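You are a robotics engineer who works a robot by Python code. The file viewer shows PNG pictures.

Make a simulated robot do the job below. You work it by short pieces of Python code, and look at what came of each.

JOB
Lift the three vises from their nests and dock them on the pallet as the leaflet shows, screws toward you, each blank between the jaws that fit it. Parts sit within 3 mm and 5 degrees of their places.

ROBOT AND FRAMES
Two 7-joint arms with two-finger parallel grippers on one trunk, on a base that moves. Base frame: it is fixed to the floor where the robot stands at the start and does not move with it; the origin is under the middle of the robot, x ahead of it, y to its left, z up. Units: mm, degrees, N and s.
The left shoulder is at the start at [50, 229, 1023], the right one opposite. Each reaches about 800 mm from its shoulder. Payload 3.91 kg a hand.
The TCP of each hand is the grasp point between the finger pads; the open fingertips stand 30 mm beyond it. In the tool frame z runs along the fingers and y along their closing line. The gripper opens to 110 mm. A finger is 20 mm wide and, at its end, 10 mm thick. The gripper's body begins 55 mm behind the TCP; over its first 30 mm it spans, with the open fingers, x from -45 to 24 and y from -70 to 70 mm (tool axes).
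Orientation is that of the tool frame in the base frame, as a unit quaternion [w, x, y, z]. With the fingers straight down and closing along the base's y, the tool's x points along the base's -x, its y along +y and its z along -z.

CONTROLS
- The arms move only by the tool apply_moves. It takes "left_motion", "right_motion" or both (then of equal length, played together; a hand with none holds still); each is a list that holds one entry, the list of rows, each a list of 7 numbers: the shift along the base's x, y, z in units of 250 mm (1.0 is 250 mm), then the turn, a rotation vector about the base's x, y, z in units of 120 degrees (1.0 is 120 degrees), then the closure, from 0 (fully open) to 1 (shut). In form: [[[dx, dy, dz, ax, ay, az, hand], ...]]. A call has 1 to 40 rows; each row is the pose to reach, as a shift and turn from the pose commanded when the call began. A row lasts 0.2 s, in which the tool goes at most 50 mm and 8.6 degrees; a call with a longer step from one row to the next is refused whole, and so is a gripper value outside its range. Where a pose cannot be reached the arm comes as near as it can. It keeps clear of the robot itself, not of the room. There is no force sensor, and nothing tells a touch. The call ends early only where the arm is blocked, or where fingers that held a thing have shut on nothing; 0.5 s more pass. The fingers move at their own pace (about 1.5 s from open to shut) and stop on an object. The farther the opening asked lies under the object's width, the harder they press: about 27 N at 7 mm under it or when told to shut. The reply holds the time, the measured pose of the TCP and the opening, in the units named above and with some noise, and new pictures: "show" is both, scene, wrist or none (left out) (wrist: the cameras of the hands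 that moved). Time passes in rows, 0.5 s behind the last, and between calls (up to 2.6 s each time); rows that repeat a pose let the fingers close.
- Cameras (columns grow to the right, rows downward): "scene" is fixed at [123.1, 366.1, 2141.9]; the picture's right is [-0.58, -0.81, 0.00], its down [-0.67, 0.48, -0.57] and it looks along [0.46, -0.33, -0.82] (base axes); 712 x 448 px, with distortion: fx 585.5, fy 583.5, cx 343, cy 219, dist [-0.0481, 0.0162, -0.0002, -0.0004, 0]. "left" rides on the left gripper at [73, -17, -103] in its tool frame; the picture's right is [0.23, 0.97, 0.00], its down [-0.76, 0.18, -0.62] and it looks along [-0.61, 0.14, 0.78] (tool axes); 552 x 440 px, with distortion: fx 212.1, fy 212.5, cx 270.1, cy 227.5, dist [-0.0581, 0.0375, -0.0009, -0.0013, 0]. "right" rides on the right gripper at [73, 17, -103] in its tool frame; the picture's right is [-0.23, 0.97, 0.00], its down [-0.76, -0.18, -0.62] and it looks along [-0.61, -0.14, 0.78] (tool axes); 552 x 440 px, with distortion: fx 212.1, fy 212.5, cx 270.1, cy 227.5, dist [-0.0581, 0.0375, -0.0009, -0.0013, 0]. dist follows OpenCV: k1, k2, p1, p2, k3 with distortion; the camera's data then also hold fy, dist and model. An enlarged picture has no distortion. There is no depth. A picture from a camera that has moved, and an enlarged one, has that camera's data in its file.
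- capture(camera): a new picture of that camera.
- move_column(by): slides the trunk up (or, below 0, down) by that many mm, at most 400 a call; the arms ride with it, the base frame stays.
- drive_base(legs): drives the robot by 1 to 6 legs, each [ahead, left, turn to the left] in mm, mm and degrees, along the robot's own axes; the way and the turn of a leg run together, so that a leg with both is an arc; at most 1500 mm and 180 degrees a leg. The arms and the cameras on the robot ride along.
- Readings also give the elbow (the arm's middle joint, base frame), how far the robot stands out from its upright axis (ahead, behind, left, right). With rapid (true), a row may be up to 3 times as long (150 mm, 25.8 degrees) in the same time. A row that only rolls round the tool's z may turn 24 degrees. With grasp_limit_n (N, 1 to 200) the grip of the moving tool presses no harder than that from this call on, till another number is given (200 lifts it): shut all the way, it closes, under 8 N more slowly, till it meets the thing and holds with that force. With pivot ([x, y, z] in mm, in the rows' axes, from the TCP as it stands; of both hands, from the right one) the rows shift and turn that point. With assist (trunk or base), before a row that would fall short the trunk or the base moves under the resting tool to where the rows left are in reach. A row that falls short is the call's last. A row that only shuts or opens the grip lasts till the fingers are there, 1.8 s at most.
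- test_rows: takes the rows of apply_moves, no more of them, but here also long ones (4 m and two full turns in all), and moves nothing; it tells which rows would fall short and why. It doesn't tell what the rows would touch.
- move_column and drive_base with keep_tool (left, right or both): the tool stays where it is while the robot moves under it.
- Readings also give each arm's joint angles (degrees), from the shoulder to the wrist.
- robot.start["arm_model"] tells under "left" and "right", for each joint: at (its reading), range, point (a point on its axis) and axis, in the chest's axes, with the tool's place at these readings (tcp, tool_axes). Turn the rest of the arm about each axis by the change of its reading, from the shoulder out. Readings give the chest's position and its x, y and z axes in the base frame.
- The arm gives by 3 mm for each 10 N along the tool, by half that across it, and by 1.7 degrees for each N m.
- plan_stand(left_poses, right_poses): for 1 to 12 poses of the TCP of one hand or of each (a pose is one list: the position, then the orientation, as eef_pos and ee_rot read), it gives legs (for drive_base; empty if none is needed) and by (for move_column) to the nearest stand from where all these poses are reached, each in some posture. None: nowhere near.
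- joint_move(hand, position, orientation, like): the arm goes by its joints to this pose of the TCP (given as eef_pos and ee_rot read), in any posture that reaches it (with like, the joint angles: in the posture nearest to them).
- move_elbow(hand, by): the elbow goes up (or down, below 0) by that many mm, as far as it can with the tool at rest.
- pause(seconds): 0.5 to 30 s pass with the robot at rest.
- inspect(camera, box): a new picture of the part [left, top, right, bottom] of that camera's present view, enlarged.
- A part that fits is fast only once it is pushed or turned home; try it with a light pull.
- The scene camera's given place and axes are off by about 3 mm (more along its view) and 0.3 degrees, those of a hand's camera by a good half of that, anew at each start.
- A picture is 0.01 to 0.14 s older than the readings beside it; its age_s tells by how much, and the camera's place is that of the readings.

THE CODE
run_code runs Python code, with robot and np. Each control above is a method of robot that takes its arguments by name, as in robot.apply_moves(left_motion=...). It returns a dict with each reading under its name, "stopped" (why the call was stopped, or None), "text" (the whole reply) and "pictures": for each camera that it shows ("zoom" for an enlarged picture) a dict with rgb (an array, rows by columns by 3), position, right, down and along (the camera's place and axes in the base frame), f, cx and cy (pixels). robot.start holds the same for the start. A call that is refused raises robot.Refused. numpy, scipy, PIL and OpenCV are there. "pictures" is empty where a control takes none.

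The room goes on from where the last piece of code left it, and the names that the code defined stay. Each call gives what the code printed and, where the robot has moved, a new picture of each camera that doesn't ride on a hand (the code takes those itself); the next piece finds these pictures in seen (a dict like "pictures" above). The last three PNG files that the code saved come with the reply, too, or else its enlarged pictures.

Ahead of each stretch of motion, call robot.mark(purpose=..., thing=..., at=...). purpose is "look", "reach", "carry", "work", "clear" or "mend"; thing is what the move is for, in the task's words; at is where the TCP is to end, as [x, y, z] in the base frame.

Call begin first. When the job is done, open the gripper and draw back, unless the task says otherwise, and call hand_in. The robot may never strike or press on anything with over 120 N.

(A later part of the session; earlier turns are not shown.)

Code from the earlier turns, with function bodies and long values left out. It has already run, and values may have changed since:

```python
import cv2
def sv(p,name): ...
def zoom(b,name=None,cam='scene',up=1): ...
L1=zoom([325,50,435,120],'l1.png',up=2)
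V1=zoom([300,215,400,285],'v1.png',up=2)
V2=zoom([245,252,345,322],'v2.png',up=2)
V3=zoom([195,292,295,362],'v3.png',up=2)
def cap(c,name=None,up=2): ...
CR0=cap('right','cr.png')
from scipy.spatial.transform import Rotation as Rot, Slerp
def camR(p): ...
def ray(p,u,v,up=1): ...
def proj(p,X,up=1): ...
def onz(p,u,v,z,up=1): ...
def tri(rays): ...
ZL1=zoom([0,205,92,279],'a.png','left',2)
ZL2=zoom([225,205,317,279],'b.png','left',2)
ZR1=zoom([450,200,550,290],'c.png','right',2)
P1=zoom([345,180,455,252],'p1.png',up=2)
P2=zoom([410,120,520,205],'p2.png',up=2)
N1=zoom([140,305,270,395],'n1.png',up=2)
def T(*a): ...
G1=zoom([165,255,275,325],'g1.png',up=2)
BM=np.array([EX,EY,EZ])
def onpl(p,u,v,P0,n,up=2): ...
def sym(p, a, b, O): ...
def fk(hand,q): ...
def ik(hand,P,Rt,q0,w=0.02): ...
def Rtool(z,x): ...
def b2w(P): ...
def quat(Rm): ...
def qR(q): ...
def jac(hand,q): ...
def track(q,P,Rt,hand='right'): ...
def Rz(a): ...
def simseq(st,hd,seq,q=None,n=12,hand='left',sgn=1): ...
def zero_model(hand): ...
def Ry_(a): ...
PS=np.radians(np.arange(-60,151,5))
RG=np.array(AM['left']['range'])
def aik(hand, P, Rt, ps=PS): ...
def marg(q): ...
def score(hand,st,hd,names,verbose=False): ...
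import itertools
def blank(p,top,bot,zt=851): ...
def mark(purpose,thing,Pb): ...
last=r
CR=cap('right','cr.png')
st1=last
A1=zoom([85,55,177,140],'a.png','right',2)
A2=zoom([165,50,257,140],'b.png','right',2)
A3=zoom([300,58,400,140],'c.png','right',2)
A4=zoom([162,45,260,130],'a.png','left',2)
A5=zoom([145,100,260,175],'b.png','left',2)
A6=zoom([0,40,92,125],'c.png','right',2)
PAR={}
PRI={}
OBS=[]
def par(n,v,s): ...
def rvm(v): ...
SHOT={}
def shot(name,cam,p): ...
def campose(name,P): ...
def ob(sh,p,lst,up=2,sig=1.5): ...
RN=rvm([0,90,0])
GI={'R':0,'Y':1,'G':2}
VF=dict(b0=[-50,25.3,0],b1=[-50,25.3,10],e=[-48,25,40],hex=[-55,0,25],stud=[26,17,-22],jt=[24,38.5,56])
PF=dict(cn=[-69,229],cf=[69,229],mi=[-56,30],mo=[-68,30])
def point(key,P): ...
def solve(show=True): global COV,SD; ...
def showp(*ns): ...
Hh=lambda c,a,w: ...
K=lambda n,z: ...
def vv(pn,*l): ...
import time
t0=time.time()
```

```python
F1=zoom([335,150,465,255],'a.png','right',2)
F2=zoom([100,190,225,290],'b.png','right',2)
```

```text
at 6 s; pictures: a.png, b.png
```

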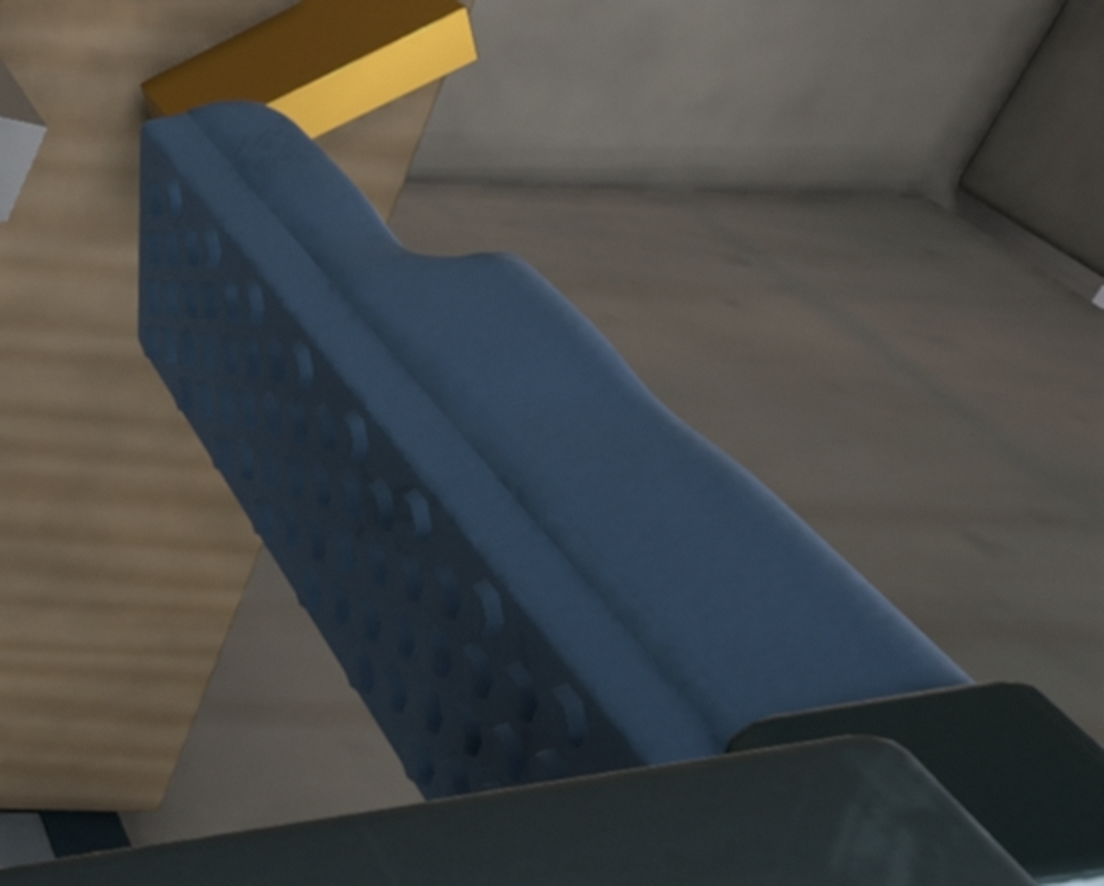

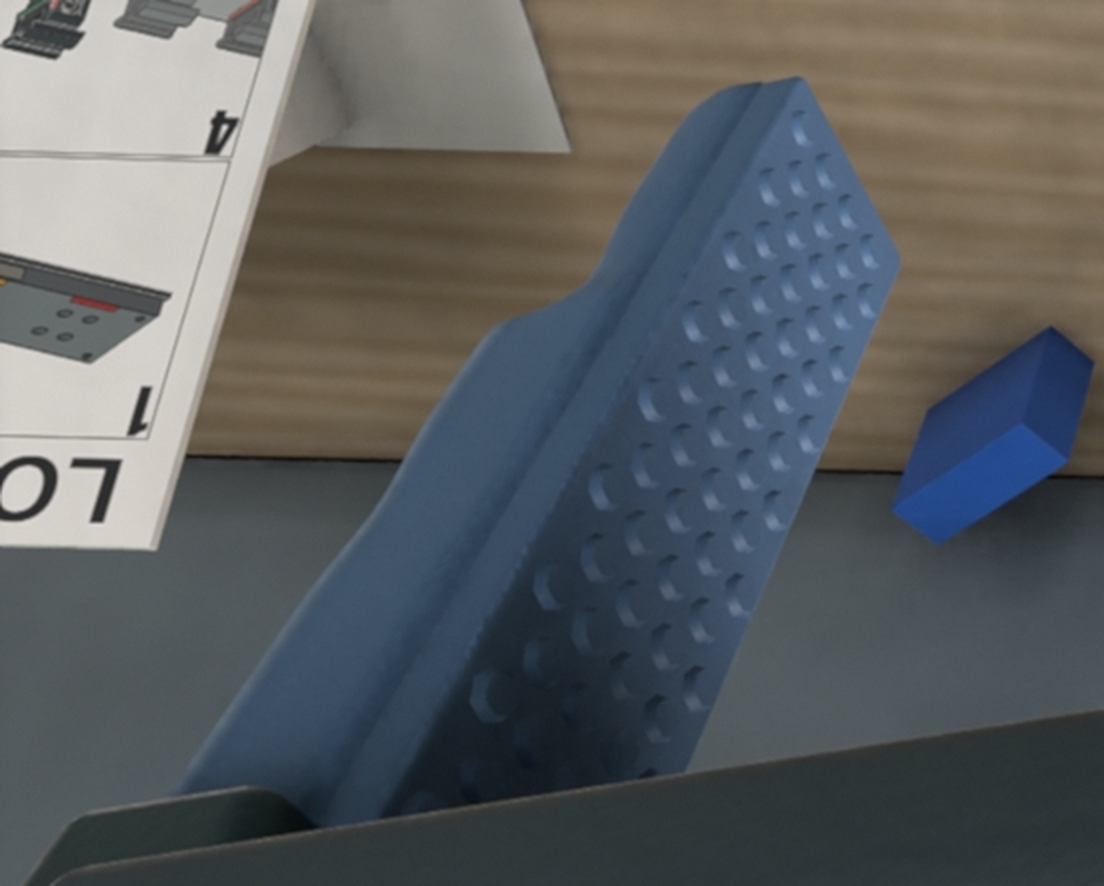

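```python
def toolpose(r,h='right'): return np.array(r[h+'_eef_pos'],float),qR(r[h+'_ee_rot'])
def fkpose(r,h='right'):
    p,Rt,_=fk(h,r[h+'_joint angles']);C=np.array(r['chest axes']).T;return np.array(r['chest position'])+C@p,C@Rt
for r,p in ((robot.start,CR0),(st1,CR)):
    P,Rt=toolpose(r);print(Rt.T@(p['position']-P),np.array2string(Rt.T@camR(p).T,precision=4),fkpose(r)[0]-P)
RCT=Rz(0)@np.array([[-.227,.9739,0],[-.7612,-.1774,-.6238],[-.6075,-.1416,.7816]]).T; U,_,Vt=np.linalg.svd(RCT);RCT=U@Vt; PCT=np.array([73,17,-103.])
def tray(p,u,v,up=2):
    d=np.array([((u+.5)/up-.5-p['cx'])/p['f'],((v+.5)/up-.5-p['cy'])/p['f'],1]);return PCT,RCT@d
for p,y,l in ((F1,55,[(141,122),(139,342),(647,764),(428,797),(365,405)]),(F2,-55,[(803,76),(902,262),(688,772),(384,816),(580,460)])):
    for u,v in l:
        o,d=tray(p,u,v);print((u,v),o+d*(y-o[1])/d[1])
print('leaflet top-left',BM@T((F2,157,550),(L1,40,524))[0])
```

```text
[  70.67   16.24 -103.7 ] [[-0.229  -0.76   -0.6083]
 [ 0.9734 -0.1778 -0.1443]
 [ 0.0015 -0.6252  0.7805]] [1.77 0.66 1.62]
[  72.28   18.51 -102.5 ] [[-0.2274 -0.7625 -0.6057]
 [ 0.9738 -0.1778 -0.1417]
 [ 0.0003 -0.6221  0.7829]] [0.28 1.52 0.2 ]
(141, 122) [12.41 55.   23.76]
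(139, 342) [-6.58 55.   23.71]
(647, 764) [ 12.44  55.   -47.72]
(428, 797) [ -6.09  55.   -30.7 ]
(365, 405) [ 12.5   55.   -17.79]
(803, 76) [ 11.43 -55.    26.03]
(902, 262) [ -7.71 -55.    25.82]
(688, 772) [ -8.01 -55.   -29.01]
(384, 816) [ 11.08 -55.   -46.19]
(580, 460) [ 11.57 -55.   -20.18]
leaflet top-left [ 999.43 -379.56 1120.3 ]
at 6 s; pictures: none, as the robot has not moved
```

```python
_point0=point
def point(key,P):
    if key[0]=='fin': f=P['fin']; return np.array([f[0]+key[1]*f[1],key[2]*f[2],f[3] if key[3] is None else P['fz'][key[3]]])
    return _point0(key,P)
par('fin',[0,9.5,55,28],[.3,1,.3,3]);par('fz',[-47,-30,-29,-46],10)
SHOT['TOOL']=('right',PCT,RCT);par('s_TOOL',[0]*6,[.3,.3,.3,.05,.05,.05])
ob('TOOL',F1,[(('fin',1,1,None),141,121),(('fin',-1,1,None),139,342),(('fin',1,1,0),647,764),(('fin',-1,1,1),428,797)],sig=3)
ob('TOOL',F2,[(('fin',1,-1,None),803,76),(('fin',-1,-1,None),902,262),(('fin',-1,-1,2),688,772),(('fin',1,-1,3),384,816)],sig=3)
par('pt_pinR',[705,-137,900],20);par('pt_pinY',[705,163,900],20)
ob('S',V1,[(('pt','pinR'),544,668)]);ob('R1',A2,[(('pt','pinR'),679,456)]);ob('S',V3,[(('pt','pinY'),636,696)]);ob('L1',A4,[(('pt','pinY'),613,402)])
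solve();showp('m_right','fin','fz','pt_pinR','pt_pinY','nR','nY','pal','z_np')
```

```text
rms 0.54
m_right [-0.35  0.59  2.07 -0.03  0.11 -0.05] +- [0.37 0.86 1.12 0.09 0.08 0.07]
fin [ 0.09  9.55 55.14 26.8 ] +- [0.29 0.11 0.28 1.38]
fz [-45.55 -28.11 -28.15 -45.27] +- [1.3  1.32 1.32 1.31]
pt_pinR [ 704.29 -134.92  904.14] +- [1.11 0.9  1.96]
pt_pinY [703.76 164.79 903.86] +- [1.16 0.9  2.16]
nR [ 692.64 -168.47  921.8    -0.16   -0.04    0.15] +- [1.01 0.8  1.57 0.13 0.14 0.15]
nY [692.2  131.53 921.13  -0.12   0.04   0.13] +- [1.01 0.81 1.47 0.1  0.12 0.12]
pal [ 723.35 -537.88  883.18    0.12] +- [1.32 1.   1.59 0.09]
z_np [869.57] +- [1.53]
at 6 s; pictures: none, as the robot has not moved
```

```python
RDOWN=np.diag([1.,-1,-1])
def ori(yaw,tilt,roll=0): return Rz(yaw)@rvm([roll,0,0])@rvm([0,tilt,0])@RDOWN
def meas(r,p=None):
    P,Rt=toolpose(r);P=BM@P;Rt=BM@Rt
    if p is not None:
        R2=BM@camR(p).T@RCT.T;Rt=Rot.from_matrix([Rt,R2]).mean().as_matrix();P=(P+BM@p['position']-Rt@PCT)/2
    return P,Rt
Pm,Rm_=meas(st1,CR)
CMD=dict(P=Pm,R=Rm_,g=0.)
def G(w): return float(np.clip(1-w/110,0,1))
def mkrows(wps,smooth=2,hold=0):
    # wps: (P,R,grip,nrows)
    Ps=[CMD['P']];Rs=[CMD['R']];gs=[CMD['g']];ts=[0]
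    for P,R_,g,n in wps:
        Ps.append(np.array(P,float) if P is not None else Ps[-1]);Rs.append(R_ if R_ is not None else Rs[-1]);gs.append(g if g is not None else gs[-1]);ts.append(ts[-1]+n)
    sl=Slerp(ts,Rot.from_matrix(Rs));Ps=np.array(Ps);rows=[];path=[];prev=np.zeros(3)
    for k in range(1,int(np.ceil(ts[-1]+smooth))+1+hold):
        tt=np.clip(np.linspace(k-smooth,k,11),0,ts[-1])
        P=np.array([np.interp(tt,ts,Ps[:,i]).mean() for i in range(3)]);R_=sl(tt).mean().as_matrix();g=float(np.interp(min(k,ts[-1]),ts,gs))
        rv=Rot.from_matrix(BM.T@R_@CMD['R'].T@BM).as_rotvec();n=np.linalg.norm(rv)
        if n>1 and np.linalg.norm(rv-prev)>np.linalg.norm(rv*(1-2*np.pi/n)-prev): rv=rv*(1-2*np.pi/n)
        prev=rv
        rows.append([float(x) for x in np.r_[BM.T@(P-CMD['P'])/250,np.degrees(rv)/120,g]]);path.append((P,R_,g))
    return rows,path
def steps(path):
    pp=[(CMD['P'],CMD['R'],0)]+path
    return len(path),round(max(np.linalg.norm(a[0]-b[0]) for a,b in zip(pp,pp[1:])),1),round(max(np.degrees(Rot.from_matrix(a[1]@b[1].T).magnitude()) for a,b in zip(pp,pp[1:])),1)
def test(wps,smooth=2):
    rows,path=mkrows(wps,smooth);print(steps(path),robot.test_rows(right_motion=[rows])['text'])
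def go(wps,smooth=2,hold=0,**kw):
    global last
    rows,path=mkrows(wps,smooth,hold);print('rows',steps(path))
    r=robot.apply_moves(right_motion=[rows],**kw);last=r
    CMD.update(P=path[-1][0],R=path[-1][1],g=path[-1][2]);P,Rt=meas(r)
    print('stopped',r['stopped'],'t',r['clock'],'P',P,'err',P-CMD['P'],np.degrees(Rot.from_matrix(Rt@CMD['R'].T).as_rotvec()),'w',r['right_width'],'q',r['right_joint angles'],'elbow',BM@r['right_elbow'],'chest',r['chest position'])
    if r['stopped']: print(r['text'])
    return r
TH=23;H0=28;L0=13
def grasp_pose(c):
    n=PAR['n'+c];return n[:3]+np.array([H0,0,L0]),ori(0.12,TH)
def dock_pose(c,dz=0):
    return PAR['pal'][:3]+Rz(PAR['pal'][3])@np.array([-L0,(1-GI[c])*150,H0+dz]),ori(PAR['pal'][3],TH-90)
Pg,Rg=grasp_pose('R');Pd,Rd=dock_pose('R');Ppre=Pg-85*Rg[:,2]
print(CMD['P'],Pg,Ppre,Pd)
w1=[(CMD['P']*.5+Ppre*.5+[15,-25,0],ori(97,8),G(105),12),(Ppre,Rg,G(100),12)]
test(w1)
test([(w1[0][0],w1[0][1],0,6),(Ppre,Rg,0,6),(Pg,Rg,0,2),(Pg+[0,0,55],Rg,0,2),((Pg+Pd)/2+[0,0,90],ori(0,-22),0,7),(Pd+[0,0,60],Rd,0,7),(Pd,Rd,0,2),(Pd+[-30,0,80],Rd,0,2)],0)
```

```text
[ 708.94  -28.48 1366.91] [ 720.64 -168.47  934.8 ] [ 753.85 -168.4  1013.05] [ 710.05 -387.9   911.18]
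(26, np.float64(17.0), np.float64(8.2)) every row is in reach
(34, np.float64(42.7), np.float64(16.4)) right hand would fall short: row 22, 23, 24, 25, 26, 27, 28, 29, 30, 31, 32, 33, 34 (row 22: joint 4 at its end (1 is at the shoulder); short by 5.0 mm and 2.0 degrees; another posture of the arm reaches the last pose; with assist the robot looks for a place from which the rows are in reach)
at 6 s; pictures: scene
```

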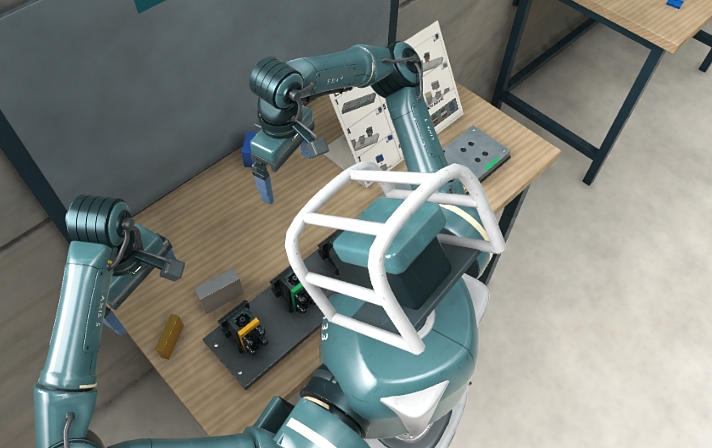

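```python
pre=[(w1[0][0],w1[0][1],0,3),(Ppre,Rg,0,3),(Pg,Rg,0,1),(Pg+[0,0,48],Rg,0,1)]
for mid in ([([740,-300,980],ori(0,10),0,4),([745,-388,972],ori(0,-30),0,6)],[([770,-280,975],ori(0,-5),0,4),([760,-370,970],ori(0,-45),0,6)],[([740,-388,980],ori(0,10),0,4),([745,-430,972],ori(0,-40),0,6)]):
    test(pre+mid+[(Pd+[0,0,40],Rd,0,7),(Pd,Rd,0,2),(Pd+[-20,0,70],Rd,0,2)],0)
```

```text
(29, np.float64(85.0), np.float64(32.7)) right hand would fall short: row 24, 25, 26, 27, 28, 29 (row 24: joint 2, 5 at its end (1 is at the shoulder); short by 5.0 mm and 4.0 degrees; another posture of the arm reaches the last pose; with assist the robot looks for a place from which the rows are in reach)
(29, np.float64(85.0), np.float64(32.7)) right hand would fall short: row 23, 24, 25, 26, 27, 28, 29 (row 23: joint 2, 5 at its end (1 is at the shoulder); short by 7.0 mm and 3.0 degrees; another posture of the arm reaches the last pose; with assist the robot looks for a place from which the rows are in reach)
(29, np.float64(85.0), np.float64(32.7)) right hand would fall short: row 24, 25, 26, 27, 28, 29 (row 24: joint 2, 5 at its end (1 is at the shoulder); short by 10.0 mm and 4.0 degrees; another posture of the arm reaches the last pose; with assist the robot looks for a place from which the rows are in reach)
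at 6 s; pictures: scene
```

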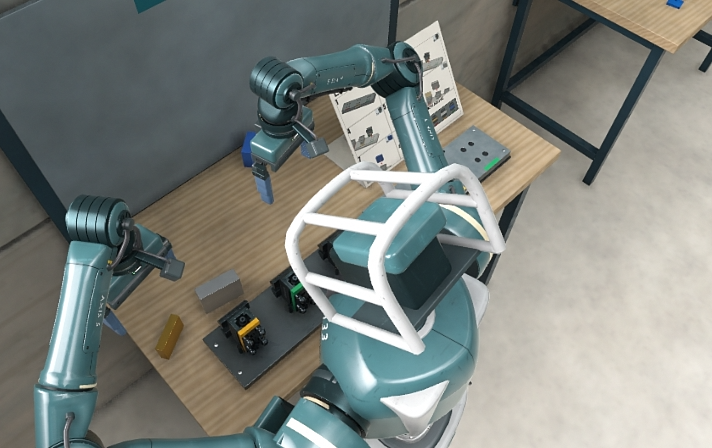

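```python
ST=np.r_[(BM@np.array([354.7,68,0]))[:2],1263.];HD=22.8-7.85
def tochest(P,Rt,st=None,hd=None):
    C=Rz(HD if hd is None else hd);return C.T@(np.array(P)-(ST if st is None else st)),C.T@Rt
def swmap(path,st=None,hd=None):
    print(' '*30+''.join('|' if round(np.degrees(a))%30==0 else ' ' for a in PS),'(-60..150)')
    for P,Rt,_ in path:
        q,el=aik('right',*tochest(P,Rt,st,hd))
        print('%-30s'%(str(P.round(0))+' %d'%np.degrees(np.arctan2(-Rt[0,2],-Rt[2,2])))+('' if q is None else ''.join('#' if m>8 else '+' if m>0 else '.' for m in marg(q))))
def dense(wps):
    out=[]
    for a,b in zip(wps,wps[1:]):
        sl=Slerp([0,1],Rot.from_matrix([a[1],b[1]]))
        for k in range(1,b[3]+1): t=k/b[3];out.append((np.array(a[0])*(1-t)+np.array(b[0])*t,sl(t).as_matrix(),0))
    return out
def trk(q,P,Rt):
    q=np.array(q,float)
    for it in range(3):
        p,Rm,J=jac('right',q); e=np.r_[P-p,200*Rot.from_matrix(Rt@Rm.T).as_rotvec()]
        for k in range(3):
            dq=J.T@np.linalg.solve(J@J.T+1e-3*np.eye(6),e);bad=((q+dq>RG[:,1])&(q>=RG[:,1]-.01))|((q+dq<RG[:,0])&(q<=RG[:,0]+.01))
            if not bad.any():break
            J[:,bad]=0
        q=np.clip(q+dq,RG[:,0],RG[:,1])
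    return q,np.linalg.norm(fk('right',q)[0]-P)
def simpath(q,path,every=3,st=None,hd=None):
    for i,(P,Rt,_) in enumerate(path):
        q,e=trk(q,*tochest(P,Rt,st,hd))
        if every and (i%every==every-1 or i==len(path)-1): print(i+1,P.round(0),q.round(0),round(e,1),'elz',round(fk('right',q)[2][3][2]+ST[2]))
    return q
wp=[(Pg,Rg,0,1),(Pg+[0,0,48],Rg,0,1),([740,-300,980],ori(0,10),0,4),([745,-388,972],ori(0,-30),0,6),(Pd+[0,0,40],Rd,0,7),(Pd,Rd,0,2),(Pd+[-20,0,70],Rd,0,2)]
swmap(dense(wp))
q=simpath(st1['right_joint angles'],mkrows(w1)[1]+dense([(Ppre,Rg),(Pg,Rg,0,3)]),13)
simpath(q,dense(wp))
for sw in (45,55,65,75):
    q0=aik('right',*tochest(Pg,Rg),np.radians([sw]))[0][0];print(sw,q0);simpath(q0,dense(wp),5)
```

```text
|     |     |     |     |     |     |     | (-60..150)
[ 721. -168.  983.] 22        .........................++#########+......
[ 725. -201.  982.] 19        .........................++########+.......
[ 730. -234.  981.] 16        .........................++#######+........
[ 735. -267.  981.] 13        .........................++######..........
[ 740. -300.  980.] 9         .+.......................+######...........
[ 741. -315.  979.] 3         ++.....................++######+...........
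[ 742. -329.  977.] -3        +++...................++######+............
[ 742. -344.  976.] -9        +++................+++#######+............+
[ 743. -359.  975.] -16       #+++.............+++#########+.............
[ 744. -373.  973.] -23       ++++........+++++###########++.............
[ 745. -388.  972.] -29       ++.........++###############+..............
[ 740. -388.  969.] -35       .........++################++..............
[ 735. -388.  966.] -40       .......++##################++..............
[ 730. -388.  963.] -45       .....++####################++..............
[ 725. -388.  960.] -51       ...++######################++..............
[ 720. -388.  957.] -56       .++++#+++++++##############++..............
[ 715. -388.  954.] -61       ..+++#+++++++++############+++.............
[ 710. -388.  951.] -66       ..+++#+++++++++++##########++..............
[ 710. -388.  931.] -66       .+++##+++++++++++##########++..............
[ 710. -388.  911.] -66       ++++#+++++++++++++########++...............
[ 700. -388.  946.] -66       ...+++++++++++++++#########++..............
[ 690. -388.  981.] -66       .....++#++++++++++#########++..............
13 [ 746. -122. 1190.] [ 122.   57. -102.  126.  -69.  100.  -15.] 0.0 elz 1358
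26 [ 754. -168. 1013.] [ 105.   63. -122.  113.  -71.   81.   58.] 0.0 elz 1291
29 [ 721. -168.  935.] [  95.   62. -127.  115.  -79.   69.   61.] 0.0 elz 1265
3 [ 730. -234.  981.] [ 105.   79. -127.  121.  -85.   79.   54.] 0.0 elz 1271
6 [ 741. -315.  979.] [ 109.   99. -126.  123. -100.   79.   41.] 0.0 elz 1242
9 [ 743. -359.  975.] [ 108.  117. -125.  129. -118.   66.   33.] 0.0 elz 1213
12 [ 740. -388.  969.] [ 108.  133. -129.  131. -131.   46.   26.] 0.0 elz 1190
15 [ 725. -388.  960.] [ 110.  147. -137.  131. -145.   27.   22.] 0.0 elz 1162
18 [ 710. -388.  951.] [ 106.  147. -142.  123. -164.    1.   38.] 10.1 elz 1178
21 [ 700. -388.  946.] [ 105.  147. -142.  122. -164.   -1.   38.] 11.7 elz 1184
22 [ 690. -388.  981.] [  97.  147. -136.  128. -164.    0.   43.] 14.1 elz 1219
45 [  10.03   38.75  -15.38  114.99 -118.22  124.79   52.22]
5 [ 740. -300.  980.] [-12. 101. -14. 120. -87.  69.  43.] 0.2 elz 1310
10 [ 744. -373.  973.] [  15.  118.  -65.  130. -136.   23.   73.] 0.0 elz 1389
15 [ 725. -388.  960.] [ 100.  139. -137.  131. -164.   21.   49.] 0.0 elz 1209
20 [ 710. -388.  911.] [ 110.  147. -147.  117. -164.   -1.   35.] 14.1 elz 1160
22 [ 690. -388.  981.] [  97.  147. -136.  128. -164.    0.   43.] 14.1 elz 1219
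55 [  13.79   46.58  -23.51  114.99 -110.9   117.     56.36]
5 [ 740. -300.  980.] [-12. 101. -14. 120. -87.  69.  43.] 0.2 elz 1310
10 [ 744. -373.  973.] [  15.  118.  -65.  130. -136.   23.   73.] 0.0 elz 1388
15 [ 725. -388.  960.] [ 100.  139. -137.  131. -164.   21.   49.] 0.0 elz 1209
20 [ 710. -388.  911.] [ 110.  147. -147.  117. -164.   -1.   35.] 14.1 elz 1160
22 [ 690. -388.  981.] [  97.  147. -136.  128. -164.    0.   43.] 14.1 elz 1219
65 [  20.02   53.87  -33.88  114.99 -104.61  108.86   59.19]
5 [ 740. -300.  980.] [-10.  99. -16. 120. -88.  71.  43.] 0.1 elz 1301
10 [ 744. -373.  973.] [  15.  118.  -65.  130. -136.   23.   73.] 0.0 elz 1389
15 [ 725. -388.  960.] [ 100.  139. -137.  131. -164.   21.   49.] 0.0 elz 1209
20 [ 710. -388.  911.] [ 110.  147. -147.  117. -164.   -1.   35.] 14.1 elz 1160
22 [ 690. -388.  981.] [  97.  147. -136.  128. -164.    0.   43.] 14.1 elz 1219
75 [ 30.    60.17 -47.86 114.99 -98.97 100.48  61.  ]
5 [ 740. -300.  980.] [ 20.  93. -41. 120. -91.  77.  43.] 0.0 elz 1271
10 [ 744. -373.  973.] [  24.  116.  -71.  130. -132.   26.   65.] 0.0 elz 1375
15 [ 725. -388.  960.] [ 100.  139. -137.  131. -164.   21.   49.] 0.0 elz 1209
20 [ 710. -388.  911.] [ 110.  147. -147.  117. -164.   -1.   35.] 14.1 elz 1160
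22 [ 690. -388.  981.] [  97.  147. -136.  128. -164.    0.   43.] 14.1 elz 1219
at 6 s; pictures: none, as the robot has not moved
```

```python
qg=np.array([95,62,-127,115,-79,69,61.])
for yaw,roll in ((20,0),(35,0),(0,15),(0,25),(15,15)):
    wp=[(Pg,Rg,0,1),(Pg+[0,0,48],Rg,0,1),([740,-300,980],ori(yaw*.3,10,roll*.4),0,4),([745,-388,972],ori(yaw,-30,roll),0,6),([730,-388,962],ori(yaw*.8,-55,roll),0,4),(Pd+[0,0,40],Rd,0,4),(Pd,Rd,0,2)]
    print(yaw,roll);simpath(qg,dense([(a,b,c,n*3) for a,b,c,n in wp]),9); test(pre+wp[2:],0)
```

```text
20 0
9 [ 730. -234.  981.] [ 105.   79. -127.  121.  -85.   79.   52.] 0.0 elz 1272
18 [ 741. -315.  979.] [ 108.   99. -126.  123. -100.   79.   33.] 0.0 elz 1242
27 [ 743. -359.  975.] [ 107.  119. -124.  127. -110.   64.   12.] 0.0 elz 1212
36 [ 741. -388.  970.] [ 108.  134. -126.  124. -107.   43.  -11.] 0.0 elz 1187
45 [ 730. -388.  962.] [ 111.  147. -134.  123.  -93.   24.  -36.] 0.0 elz 1158
54 [ 715. -388.  954.] [ 106.  147. -142.  124. -164.    2.   37.] 3.1 elz 1179
63 [ 710. -388.  911.] [ 110.  147. -147.  117. -164.   -1.   35.] 14.1 elz 1160
(28, np.float64(85.0), np.float64(32.7)) every row is in reach
35 0
9 [ 730. -234.  981.] [ 105.   78. -127.  121.  -86.   80.   50.] 0.0 elz 1272
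18 [ 741. -315.  979.] [ 108.   99. -126.  123. -100.   79.   27.] 0.0 elz 1242
27 [ 743. -359.  975.] [ 108.  119. -123.  124. -104.   64.   -3.] 0.0 elz 1211
36 [ 741. -388.  970.] [ 112.  134. -125.  119.  -92.   49.  -36.] 0.0 elz 1178
45 [ 730. -388.  962.] [ 116.  147. -131.  116.  -76.   38.  -59.] 0.0 elz 1140
54 [ 715. -388.  954.] [ 105.  147. -142.  124.  -68.   -0.  -61.] 0.2 elz 1181
63 [ 710. -388.  911.] [ 108.  147. -147.  120.  -76.   -3.  -52.] 18.2 elz 1167
(28, np.float64(85.0), np.float64(32.7)) right hand would fall short: row 27, 28 (row 27: joint 2, 3 at its end (1 is at the shoulder); short by 23.0 mm and 0.0 degrees; another posture of the arm reaches the last pose; with assist the robot looks for a place from which the rows are in reach)
0 15
9 [ 730. -234.  981.] [ 105.   81. -127.  121.  -84.   78.   51.] 0.0 elz 1268
18 [ 741. -315.  979.] [ 107.  102. -124.  121.  -94.   75.   35.] 0.0 elz 1238
27 [ 743. -359.  975.] [ 108.  121. -123.  124. -103.   61.   23.] 0.0 elz 1208
36 [ 741. -388.  970.] [ 110.  137. -127.  124. -106.   42.    9.] 0.0 elz 1177
45 [ 730. -388.  962.] [ 110.  147. -136.  125. -110.   18.    1.] 0.0 elz 1164
54 [ 715. -388.  954.] [ 106.  147. -142.  125. -164.    4.   42.] 4.9 elz 1178
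63 [ 710. -388.  911.] [ 110.  147. -147.  117. -164.   -1.   35.] 14.1 elz 1160
(28, np.float64(85.0), np.float64(32.7)) right hand would fall short: row 25, 26, 27, 28 (row 25: joint 2, 5 at its end (1 is at the shoulder); short by 5.0 mm and 4.0 degrees; another posture of the arm reaches the last pose; with assist the robot looks for a place from which the rows are in reach)
0 25
9 [ 730. -234.  981.] [ 105.   82. -126.  121.  -83.   77.   49.] 0.0 elz 1267
18 [ 741. -315.  979.] [ 107.  104. -124.  119.  -89.   73.   30.] 0.0 elz 1236
27 [ 743. -359.  975.] [ 109.  123. -124.  120.  -92.   59.   15.] 0.0 elz 1203
36 [ 741. -388.  970.] [ 114.  138. -127.  119.  -89.   44.   -1.] 0.0 elz 1163
45 [ 730. -388.  962.] [ 111.  147. -135.  121.  -81.   20.  -19.] 0.0 elz 1161
54 [ 715. -388.  954.] [ 106.  147. -142.  124. -164.    2.   44.] 3.6 elz 1179
63 [ 710. -388.  911.] [ 110.  147. -147.  117. -164.   -1.   35.] 14.1 elz 1160
(28, np.float64(85.0), np.float64(32.7)) every row is in reach
15 15
9 [ 730. -234.  981.] [ 105.   80. -127.  121.  -84.   78.   49.] 0.0 elz 1269
18 [ 741. -315.  979.] [ 107.  101. -125.  120.  -93.   76.   28.] 0.0 elz 1239
27 [ 743. -359.  975.] [ 109.  120. -123.  121.  -96.   62.    7.] 0.0 elz 1208
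36 [ 741. -388.  970.] [ 113.  135. -126.  118.  -90.   49.  -15.] 0.0 elz 1170
45 [ 730. -388.  962.] [ 113.  147. -133.  119.  -78.   29.  -36.] 0.0 elz 1151
54 [ 715. -388.  954.] [ 106.  147. -142.  124. -164.    2.   40.] 1.8 elz 1180
63 [ 710. -388.  911.] [ 110.  147. -147.  117. -164.   -1.   35.] 14.1 elz 1160
(28, np.float64(85.0), np.float64(32.7)) every row is in reach
at 6 s; pictures: scene
```

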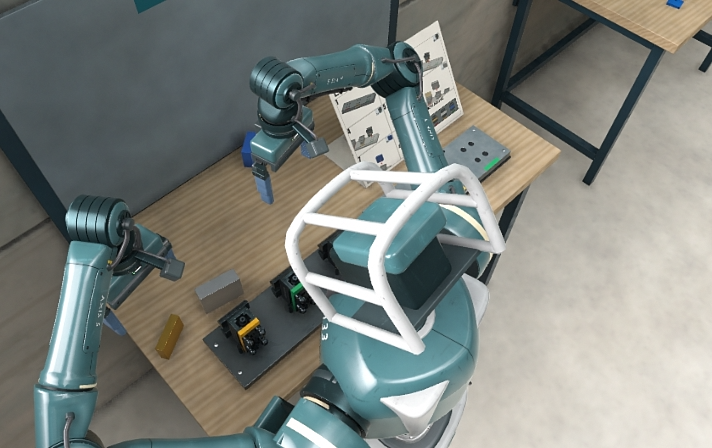

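```python
def fkb(q,st=None,hd=None):
    p,Rt,pts=fk('right',q);C=Rz(HD if hd is None else hd);s=ST if st is None else st;return C@p+s,C@Rt,pts@C.T+s
VP=np.array([[a,w,h] for a in(-50,50) for w in(-25,25) for h in(0,52)]+[[a,w,-22] for a in(-33,33) for w in(-24,24)]+[[a,w,h] for a,h in((-42,60),(42,60),(-22,76),(22,76)) for w in(-38,38)],float)
VT=(VP-[-L0,0,H0])@ori(0,TH-90)
def jsim(q0,q1,n=8,show=True,st=None,hd=None):
    out=[]
    for t in np.linspace(0,1,n+1):
        q=np.array(q0)*(1-t)+np.array(q1)*t;P,Rt,pts=fkb(q,st,hd);V=VT@Rt.T+P
        out.append((P,Rt))
        if show: print('  ',P.round(0),'z',Rt[:,2],'y',Rt[:,1],'vise lo',V.min(0).round(0),'hi',V.max(0).round(0),'cam',(P+Rt@PCT).round(0),'el',pts[3].round(0))
    return out
q0=simpath(qg,dense([(Pg,Rg),(Pg+[0,0,55],Rg,0,3)]))
for sw in (30,50,65):
    q1=aik('right',*tochest(Pd+[0,0,55],Rd),np.radians([sw]))[0][0];print(sw,q1.round(0));jsim(q0,q1)
    simpath(q1,dense([(Pd+[0,0,55],Rd),(Pd,Rd,0,3)]))
```

```text
3 [ 721. -168.  990.] [ 102.   65. -125.  119.  -75.   77.   62.] 0.0 elz 1283
30 [ -28.  -12.   65.  127. -110.   56.  -54.]
   [ 721. -168.  990.] z [-0.39 -0.   -0.92] y [ 0. -1. -0.] vise lo [ 671. -206.  927.] hi [ 769. -130. 1027.] cam [ 828. -185. 1056.] el [ 677. -418. 1283.]
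   [ 724.  -64. 1007.] z [-0.3   0.14 -0.94] y [ 0.44 -0.86 -0.27] vise lo [ 667. -111.  936.] hi [ 785.   -0. 1053.] cam [ 824.  -57. 1085.] el [ 715. -377. 1246.]
   [ 704.   39. 1048.] z [-0.3   0.41 -0.86] y [ 0.72 -0.5  -0.48] vise lo [651. -14. 976.] hi [ 765.  112. 1103.] cam [ 793.   45. 1139.] el [ 731. -336. 1188.]
   [ 694.  108. 1117.] z [-0.3   0.7  -0.64] y [ 0.84 -0.12 -0.53] vise lo [ 642.   61. 1049.] hi [ 752.  178. 1177.] cam [ 772.   85. 1214.] el [ 720. -299. 1119.]
   [ 724.  121. 1187.] z [-0.2   0.93 -0.31] y [ 0.9   0.05 -0.44] vise lo [ 679.   82. 1131.] hi [ 780.  186. 1249.] cam [ 789.   52. 1273.] el [ 680. -268. 1050.]
   [ 794.   65. 1215.] z [0.09 1.   0.  ] y [ 0.93 -0.08 -0.35] vise lo [ 753.   19. 1156.] hi [ 851.  136. 1282.] cam [ 826.  -41. 1277.] el [ 612. -243.  993.]
   [ 856.  -55. 1166.] z [0.51 0.85 0.11] y [ 0.82 -0.45 -0.35] vise lo [ 809. -110. 1108.] hi [ 920.   16. 1235.] cam [ 835. -170. 1217.] el [ 523. -222.  959.]
   [ 843. -218. 1059.] z [ 0.87  0.5  -0.06] y [ 0.46 -0.84 -0.3 ] vise lo [ 795. -274. 1001.] hi [ 914. -161. 1125.] cam [ 776. -301. 1130.] el [ 423. -202.  956.]
   [ 710. -388.  966.] z [ 0.92  0.   -0.39] y [ 0. -1.  0.] vise lo [ 673. -426.  916.] hi [ 773. -350. 1014.] cam [ 644. -405. 1074.] el [ 325. -180.  987.]
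3 [ 710. -388.  911.] [ -26.  -14.   63.  118. -106.   52.  -65.] 0.0 elz 985
50 [ -43.   -3.   53.  127. -106.   39.  -46.]
   [ 721. -168.  990.] z [-0.39 -0.   -0.92] y [ 0. -1. -0.] vise lo [ 671. -206.  927.] hi [ 769. -130. 1027.] cam [ 828. -185. 1056.] el [ 677. -418. 1283.]
   [714. -69. 992.] z [-0.34  0.16 -0.93] y [ 0.38 -0.88 -0.29] vise lo [ 658. -114.  922.] hi [ 774.   -6. 1038.] cam [ 818.  -67. 1065.] el [ 710. -383. 1240.]
   [ 690.   30. 1018.] z [-0.36  0.42 -0.83] y [ 0.62 -0.56 -0.55] vise lo [633. -22. 947.] hi [ 751.  104. 1073.] cam [ 788.   29. 1099.] el [ 721. -348. 1177.]
   [ 678.  101. 1072.] z [-0.36  0.71 -0.6 ] y [ 0.72 -0.2  -0.67] vise lo [ 622.   52. 1006.] hi [ 739.  172. 1131.] cam [ 771.   74. 1154.] el [ 701. -319. 1104.]
   [ 707.  121. 1129.] z [-0.23  0.93 -0.28] y [ 0.77 -0.   -0.64] vise lo [ 657.   84. 1074.] hi [ 768.  185. 1190.] cam [ 788.   52. 1199.] el [ 650. -297. 1036.]
   [ 774.   76. 1147.] z [ 0.09  1.   -0.02] y [ 0.82 -0.08 -0.57] vise lo [ 724.   30. 1090.] hi [ 839.  147. 1216.] cam [ 821.  -30. 1200.] el [ 572. -282.  985.]
   [ 833.  -37. 1104.] z [0.52 0.85 0.04] y [ 0.73 -0.42 -0.53] vise lo [ 785.  -92. 1045.] hi [ 903.   34. 1173.] cam [ 824. -155. 1152.] el [ 474. -270.  963.]
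   [ 822. -204. 1020.] z [ 0.86  0.5  -0.13] y [ 0.42 -0.82 -0.4 ] vise lo [ 777. -260.  961.] hi [ 891. -145. 1086.] cam [ 763. -290. 1092.] el [ 369. -259.  977.]
   [ 710. -388.  966.] z [ 0.92  0.   -0.39] y [ 0. -1.  0.] vise lo [ 673. -426.  916.] hi [ 773. -350. 1014.] cam [ 644. -405. 1074.] el [ 272. -243. 1028.]
3 [ 710. -388.  911.] [ -41.   -4.   49.  118. -100.   35.  -60.] 0.0 elz 1020
65 [ -53.    6.   46.  127. -106.   26.  -39.]
   [ 721. -168.  990.] z [-0.39 -0.   -0.92] y [ 0. -1. -0.] vise lo [ 671. -206.  927.] hi [ 769. -130. 1027.] cam [ 828. -185. 1056.] el [ 677. -418. 1283.]
   [709. -73. 983.] z [-0.36  0.17 -0.92] y [ 0.34 -0.89 -0.3 ] vise lo [ 654. -117.  913.] hi [ 767.  -11. 1028.] cam [ 816.  -76. 1053.] el [ 706. -387. 1236.]
   [ 683.   22. 1000.] z [-0.38  0.44 -0.81] y [ 0.54 -0.61 -0.58] vise lo [626. -30. 929.] hi [ 745.   95. 1054.] cam [ 787.   14. 1074.] el [ 711. -359. 1171.]
   [ 673.   91. 1042.] z [-0.37  0.73 -0.58] y [ 0.61 -0.28 -0.74] vise lo [615.  42. 979.] hi [ 734.  163. 1100.] cam [ 772.   58. 1114.] el [ 686. -337. 1099.]
   [ 701.  113. 1087.] z [-0.21  0.94 -0.28] y [ 0.66 -0.08 -0.75] vise lo [ 646.   73. 1035.] hi [ 765.  179. 1148.] cam [ 787.   41. 1148.] el [ 630. -322. 1034.]
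   [ 763.   72. 1098.] z [ 0.13  0.99 -0.06] y [ 0.7  -0.13 -0.7 ] vise lo [ 709.   25. 1043.] hi [ 832.  143. 1165.] cam [ 813.  -36. 1144.] el [ 547. -314.  990.]
   [ 815.  -38. 1057.] z [ 0.55  0.84 -0.03] y [ 0.63 -0.43 -0.64] vise lo [ 765.  -93. 1001.] hi [ 888.   33. 1126.] cam [ 810. -156. 1106.] el [ 447. -310.  977.]
   [ 804. -203.  991.] z [ 0.85  0.48 -0.19] y [ 0.36 -0.82 -0.46] vise lo [ 760. -260.  933.] hi [ 872. -145. 1056.] cam [ 750. -290. 1067.] el [ 342. -305. 1003.]
   [ 710. -388.  966.] z [ 0.92  0.   -0.39] y [ 0. -1.  0.] vise lo [ 673. -426.  916.] hi [ 773. -350. 1014.] cam [ 644. -405. 1074.] el [ 251. -295. 1068.]
3 [ 710. -388.  911.] [-51.   7.  40. 118. -95.  19. -55.] 0.0 elz 1060
at 6 s; pictures: none, as the robot has not moved
```

```python
AX0,PT0,TCP0,RT0=zero_model('right')
def fkj(q):
    Rm=np.eye(3);t=np.zeros(3);A=np.zeros((7,3));Pn=np.zeros((7,3))
    for i in range(7):
        A[i]=Rm@AX0[i];Pn[i]=Rm@PT0[i]+t
        Ri=cv2.Rodrigues(AX0[i]*np.radians(q[i]))[0];t=Rm@(PT0[i]-Ri@PT0[i])+t;Rm=Rm@Ri
    p=Rm@TCP0+t
    return p,Rm@RT0,np.r_[np.cross(A,p-Pn).T,200*A.T]*np.pi/180
def trk(q,P,Rt):
    q=np.array(q,float)
    for it in range(3):
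        p,Rm,J=fkj(q); e=np.r_[P-p,200*cv2.Rodrigues(Rt@Rm.T)[0].ravel()]
        if np.linalg.norm(e)<.3:break
        dq=J.T@np.linalg.solve(J@J.T+1e-3*np.eye(6),e)
        q=np.clip(q+dq,RG[:,0],RG[:,1])
    return q,np.linalg.norm(e)
def carry_wps(c):
    Pg,Rg=grasp_pose(c);Pd,Rd=dock_pose(c)
    if c=='R': mid=[([735,-280,985],ori(0,5),0,6),([735,-370,975],ori(0,-40),0,8)]
    else: mid=[([725,Pg[1]-70,1060],ori(0,23),0,3),([750,-300,1060],ori(0,5),0,10),([740,Pd[1]+50,1045],ori(0,-40),0,10)]
    return [(Pg,Rg,0,1),(Pg+[0,0,48],Rg,0,2)]+mid+[(Pd+[0,0,40],Rd,0,6),(Pd,Rd,0,2)]
PATHS={c:dense(carry_wps(c)) for c in 'RYG'}
def evalst(c,st,hd,sw=115,verbose=False):
    st=np.array(st,float)
    if aik('right',*tochest(*dock_pose(c),st,hd),PS[:1])[0] is None: return None
    q=aik('right',*tochest(*grasp_pose(c),st,hd),np.radians([sw]))[0]
    if q is None: return None
    q=q[0];m=99;dm=0
    for P,Rt,_ in PATHS[c]:
        q2,e=trk(q,*tochest(P,Rt,st,hd));dm=max(dm,np.abs(q2-q).max());q=q2
        m=min(m,np.minimum(q-RG[:,0],RG[:,1]-q).min(),q[3]-20)
        if verbose: print(P.round(0),q.round(0),fkb(q,st,hd)[2][3].round(0))
        elif m<=0 or e>5: return None
    return round(float(m)),round(float(dm)),q.round(0)
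t0=time.time();RES={}
for x,y,z,hd in itertools.product((240,300,360),range(-400,201,60),(1100,1180,1263),(-15,0,15)):
    RES[(x,y,z,hd)]={c:evalst(c,(x,y,z),hd) for c in 'RYG'}
print(time.time()-t0)
sc=lambda e:-99 if e is None else min(e[0],abs(e[2][5])-15,40-e[1])
for cs in ('R','Y','G','YG','RY','RYG'):
    print(cs)
    for k in sorted(RES,key=lambda k:-min(sc(RES[k][c]) for c in cs))[:7]: print('  ',k,[RES[k][c] for c in cs])
```

```text
4.934896945953369
R
   (300, 200, 1100, 0) [(13, 5, array([ 149.,  131., -133.,  101.,  -94.,   40.,  -30.]))]
   (300, 140, 1100, 0) [(12, 5, array([ 141.,  130., -135.,  113., -107.,   33.,  -13.]))]
   (300, 80, 1100, 0) [(8, 6, array([ 135.,  127., -139.,  124., -129.,   29.,   13.]))]
   (240, 200, 1263, 15) [(6, 10, array([ 146.,  141., -137.,   76.,  -65.,   29.,  -73.]))]
   (240, -40, 1100, 15) [(4, 6, array([ 136.,  140., -140.,  137., -156.,   43.,   33.]))]
   (240, 20, 1180, 15) [(4, 6, array([ 132.,  143., -143.,  121., -152.,   23.,   24.]))]
   (240, 80, 1180, 15) [(3, 7, array([ 133.,  144., -136.,  112., -120.,   22.,   -7.]))]
Y
   (360, 200, 1180, -15) [(22, 17, array([  63.,   74.,  -98.,   49.,   17.,   40., -110.]))]
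   (300, 200, 1180, -15) [(15, 12, array([ 56.,  62., -76.,  35.,  -6.,  42., -97.]))]
   (360, 140, 1180, -15) [(16, 26, array([  77.,   81., -114.,   71.,   31.,   28., -124.]))]
   (360, 140, 1263, -15) [(13, 26, array([  45.,   71.,  -88.,   57.,   34.,   34., -130.]))]
   (240, 140, 1263, 0) [(22, 28, array([  49.,   71., -104.,   43.,   53.,   40., -131.]))]
   (240, 200, 1180, 0) [(12, 19, array([  60.,   74., -107.,   32.,   33.,   46., -109.]))]
   (300, 20, 1100, 0) [(11, 8, array([ 133.,  124., -132.,  107.,  -94.,   27.,  -20.]))]
G
   (360, 20, 1180, -15) [(21, 21, array([  70.,   78., -107.,   61.,   25.,   34., -117.]))]
   (360, 20, 1263, -15) [(18, 19, array([  47.,   67.,  -89.,   44.,   28.,   41., -123.]))]
   (240, 20, 1180, 0) [(17, 25, array([  77.,   79., -125.,   48.,   43.,   38., -119.]))]
   (300, -100, 1100, 0) [(14, 8, array([ 139.,  125., -133.,  101.,  -87.,   32.,  -30.]))]
   (300, -40, 1100, 0) [(14, 9, array([ 144.,  121., -133.,   86.,  -74.,   37.,  -46.]))]
   (300, 20, 1180, -15) [(14, 15, array([  55.,   68.,  -79.,   51.,   -0.,   32., -100.]))]
   (360, 20, 1100, -15) [(14, 19, array([  91.,   86., -114.,   70.,   -1.,   30.,  -93.]))]
YG
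   (300, 20, 1100, 0) [(11, 8, array([ 133.,  124., -132.,  107.,  -94.,   27.,  -20.])), (9, 9, array([ 148.,  114., -138.,   69.,  -57.,   41.,  -62.]))]
   (360, 80, 1100, 0) [(7, 8, array([ 146.,  138., -122.,  100.,  -87.,   50.,  -42.])), (9, 9, array([ 160.,  117., -130.,   52.,  -66.,   60.,  -71.]))]
   (360, 20, 1100, 0) [(6, 8, array([ 140.,  141., -124.,  113.,  -94.,   44.,  -31.])), (12, 7, array([ 154.,  128., -122.,   75.,  -78.,   57.,  -57.]))]
   (240, 80, 1100, 0) [(4, 13, array([ 134.,  105., -143.,   86.,  -56.,   18.,  -47.])), (6, 16, array([  70.,   76., -101.,   26.,    9.,   50.,  -93.]))]
   (360, -40, 1100, 0) [(3, 8, array([ 133.,  142., -128.,  125., -106.,   36.,  -16.])), (12, 8, array([ 149.,  135., -121.,   92.,  -84.,   53.,  -47.]))]
   (360, 20, 1180, 0) [(3, 12, array([ 141.,  144., -134.,  105.,  -89.,   35.,  -45.])), (11, 9, array([ 159.,  132., -131.,   66.,  -73.,   54.,  -71.]))]
   (360, -40, 1180, 0) [(2, 11, array([ 130.,  140., -141.,  116., -102.,   21.,  -26.])), (8, 9, array([ 152.,  139., -130.,   84.,  -80.,   48.,  -60.]))]
RY
   (300, 140, 1100, 0) [(12, 5, array([ 141.,  130., -135.,  113., -107.,   33.,  -13.])), (9, 9, array([ 146.,  118., -135.,   78.,  -65.,   39.,  -54.]))]
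   (300, 80, 1100, 0) [(8, 6, array([ 135.,  127., -139.,  124., -129.,   29.,   13.])), (11, 9, array([ 140.,  123., -132.,   94.,  -79.,   34.,  -39.]))]
   (240, 80, 1180, 15) [(3, 7, array([ 133.,  144., -136.,  112., -120.,   22.,   -7.])), (3, 9, array([ 155.,  144., -119.,   81.,  -91.,   48.,  -55.]))]
   (360, 140, 1180, 0) [(2, 9, array([ 137.,  145., -137.,  111.,  -94.,   30.,  -39.])), (11, 9, array([ 155.,  136., -130.,   76.,  -76.,   51.,  -65.]))]
   (240, 80, 1100, 0) [(1, 8, array([ 131.,  106., -146.,  115., -152.,   20.,   50.])), (4, 13, array([ 134.,  105., -143.,   86.,  -56.,   18.,  -47.]))]
   (300, 20, 1100, 0) [(1, 6, array([ 133.,  122., -146.,  133., -155.,   32.,   42.])), (11, 8, array([ 133.,  124., -132.,  107.,  -94.,   27.,  -20.]))]
   (300, 200, 1100, 0) [(13, 5, array([ 149.,  131., -133.,  101.,  -94.,   40.,  -30.])), (1, 10, array([ 147.,  106., -146.,   58.,  -38.,   42.,  -75.]))]
RYG
   (240, 80, 1100, 0) [(1, 8, array([ 131.,  106., -146.,  115., -152.,   20.,   50.])), (4, 13, array([ 134.,  105., -143.,   86.,  -56.,   18.,  -47.])), (6, 16, array([  70.,   76., -101.,   26.,    9.,   50.,  -93.]))]
   (300, 20, 1100, 0) [(1, 6, array([ 133.,  122., -146.,  133., -155.,   32.,   42.])), (11, 8, array([ 133.,  124., -132.,  107.,  -94.,   27.,  -20.])), (9, 9, array([ 148.,  114., -138.,   69.,  -57.,   41.,  -62.]))]
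   (360, 20, 1100, 0) [(1, 7, array([ 132.,  144., -138.,  140., -134.,   37.,   10.])), (6, 8, array([ 140.,  141., -124.,  113.,  -94.,   44.,  -31.])), (12, 7, array([ 154.,  128., -122.,   75.,  -78.,   57.,  -57.]))]
   (240, -400, 1100, -15) [None, None, None]
   (240, -400, 1100, 0) [None, None, None]
   (240, -400, 1100, 15) [None, None, None]
   (240, -400, 1180, -15) [None, None, None]
at 6 s; pictures: none, as the robot has not moved
```

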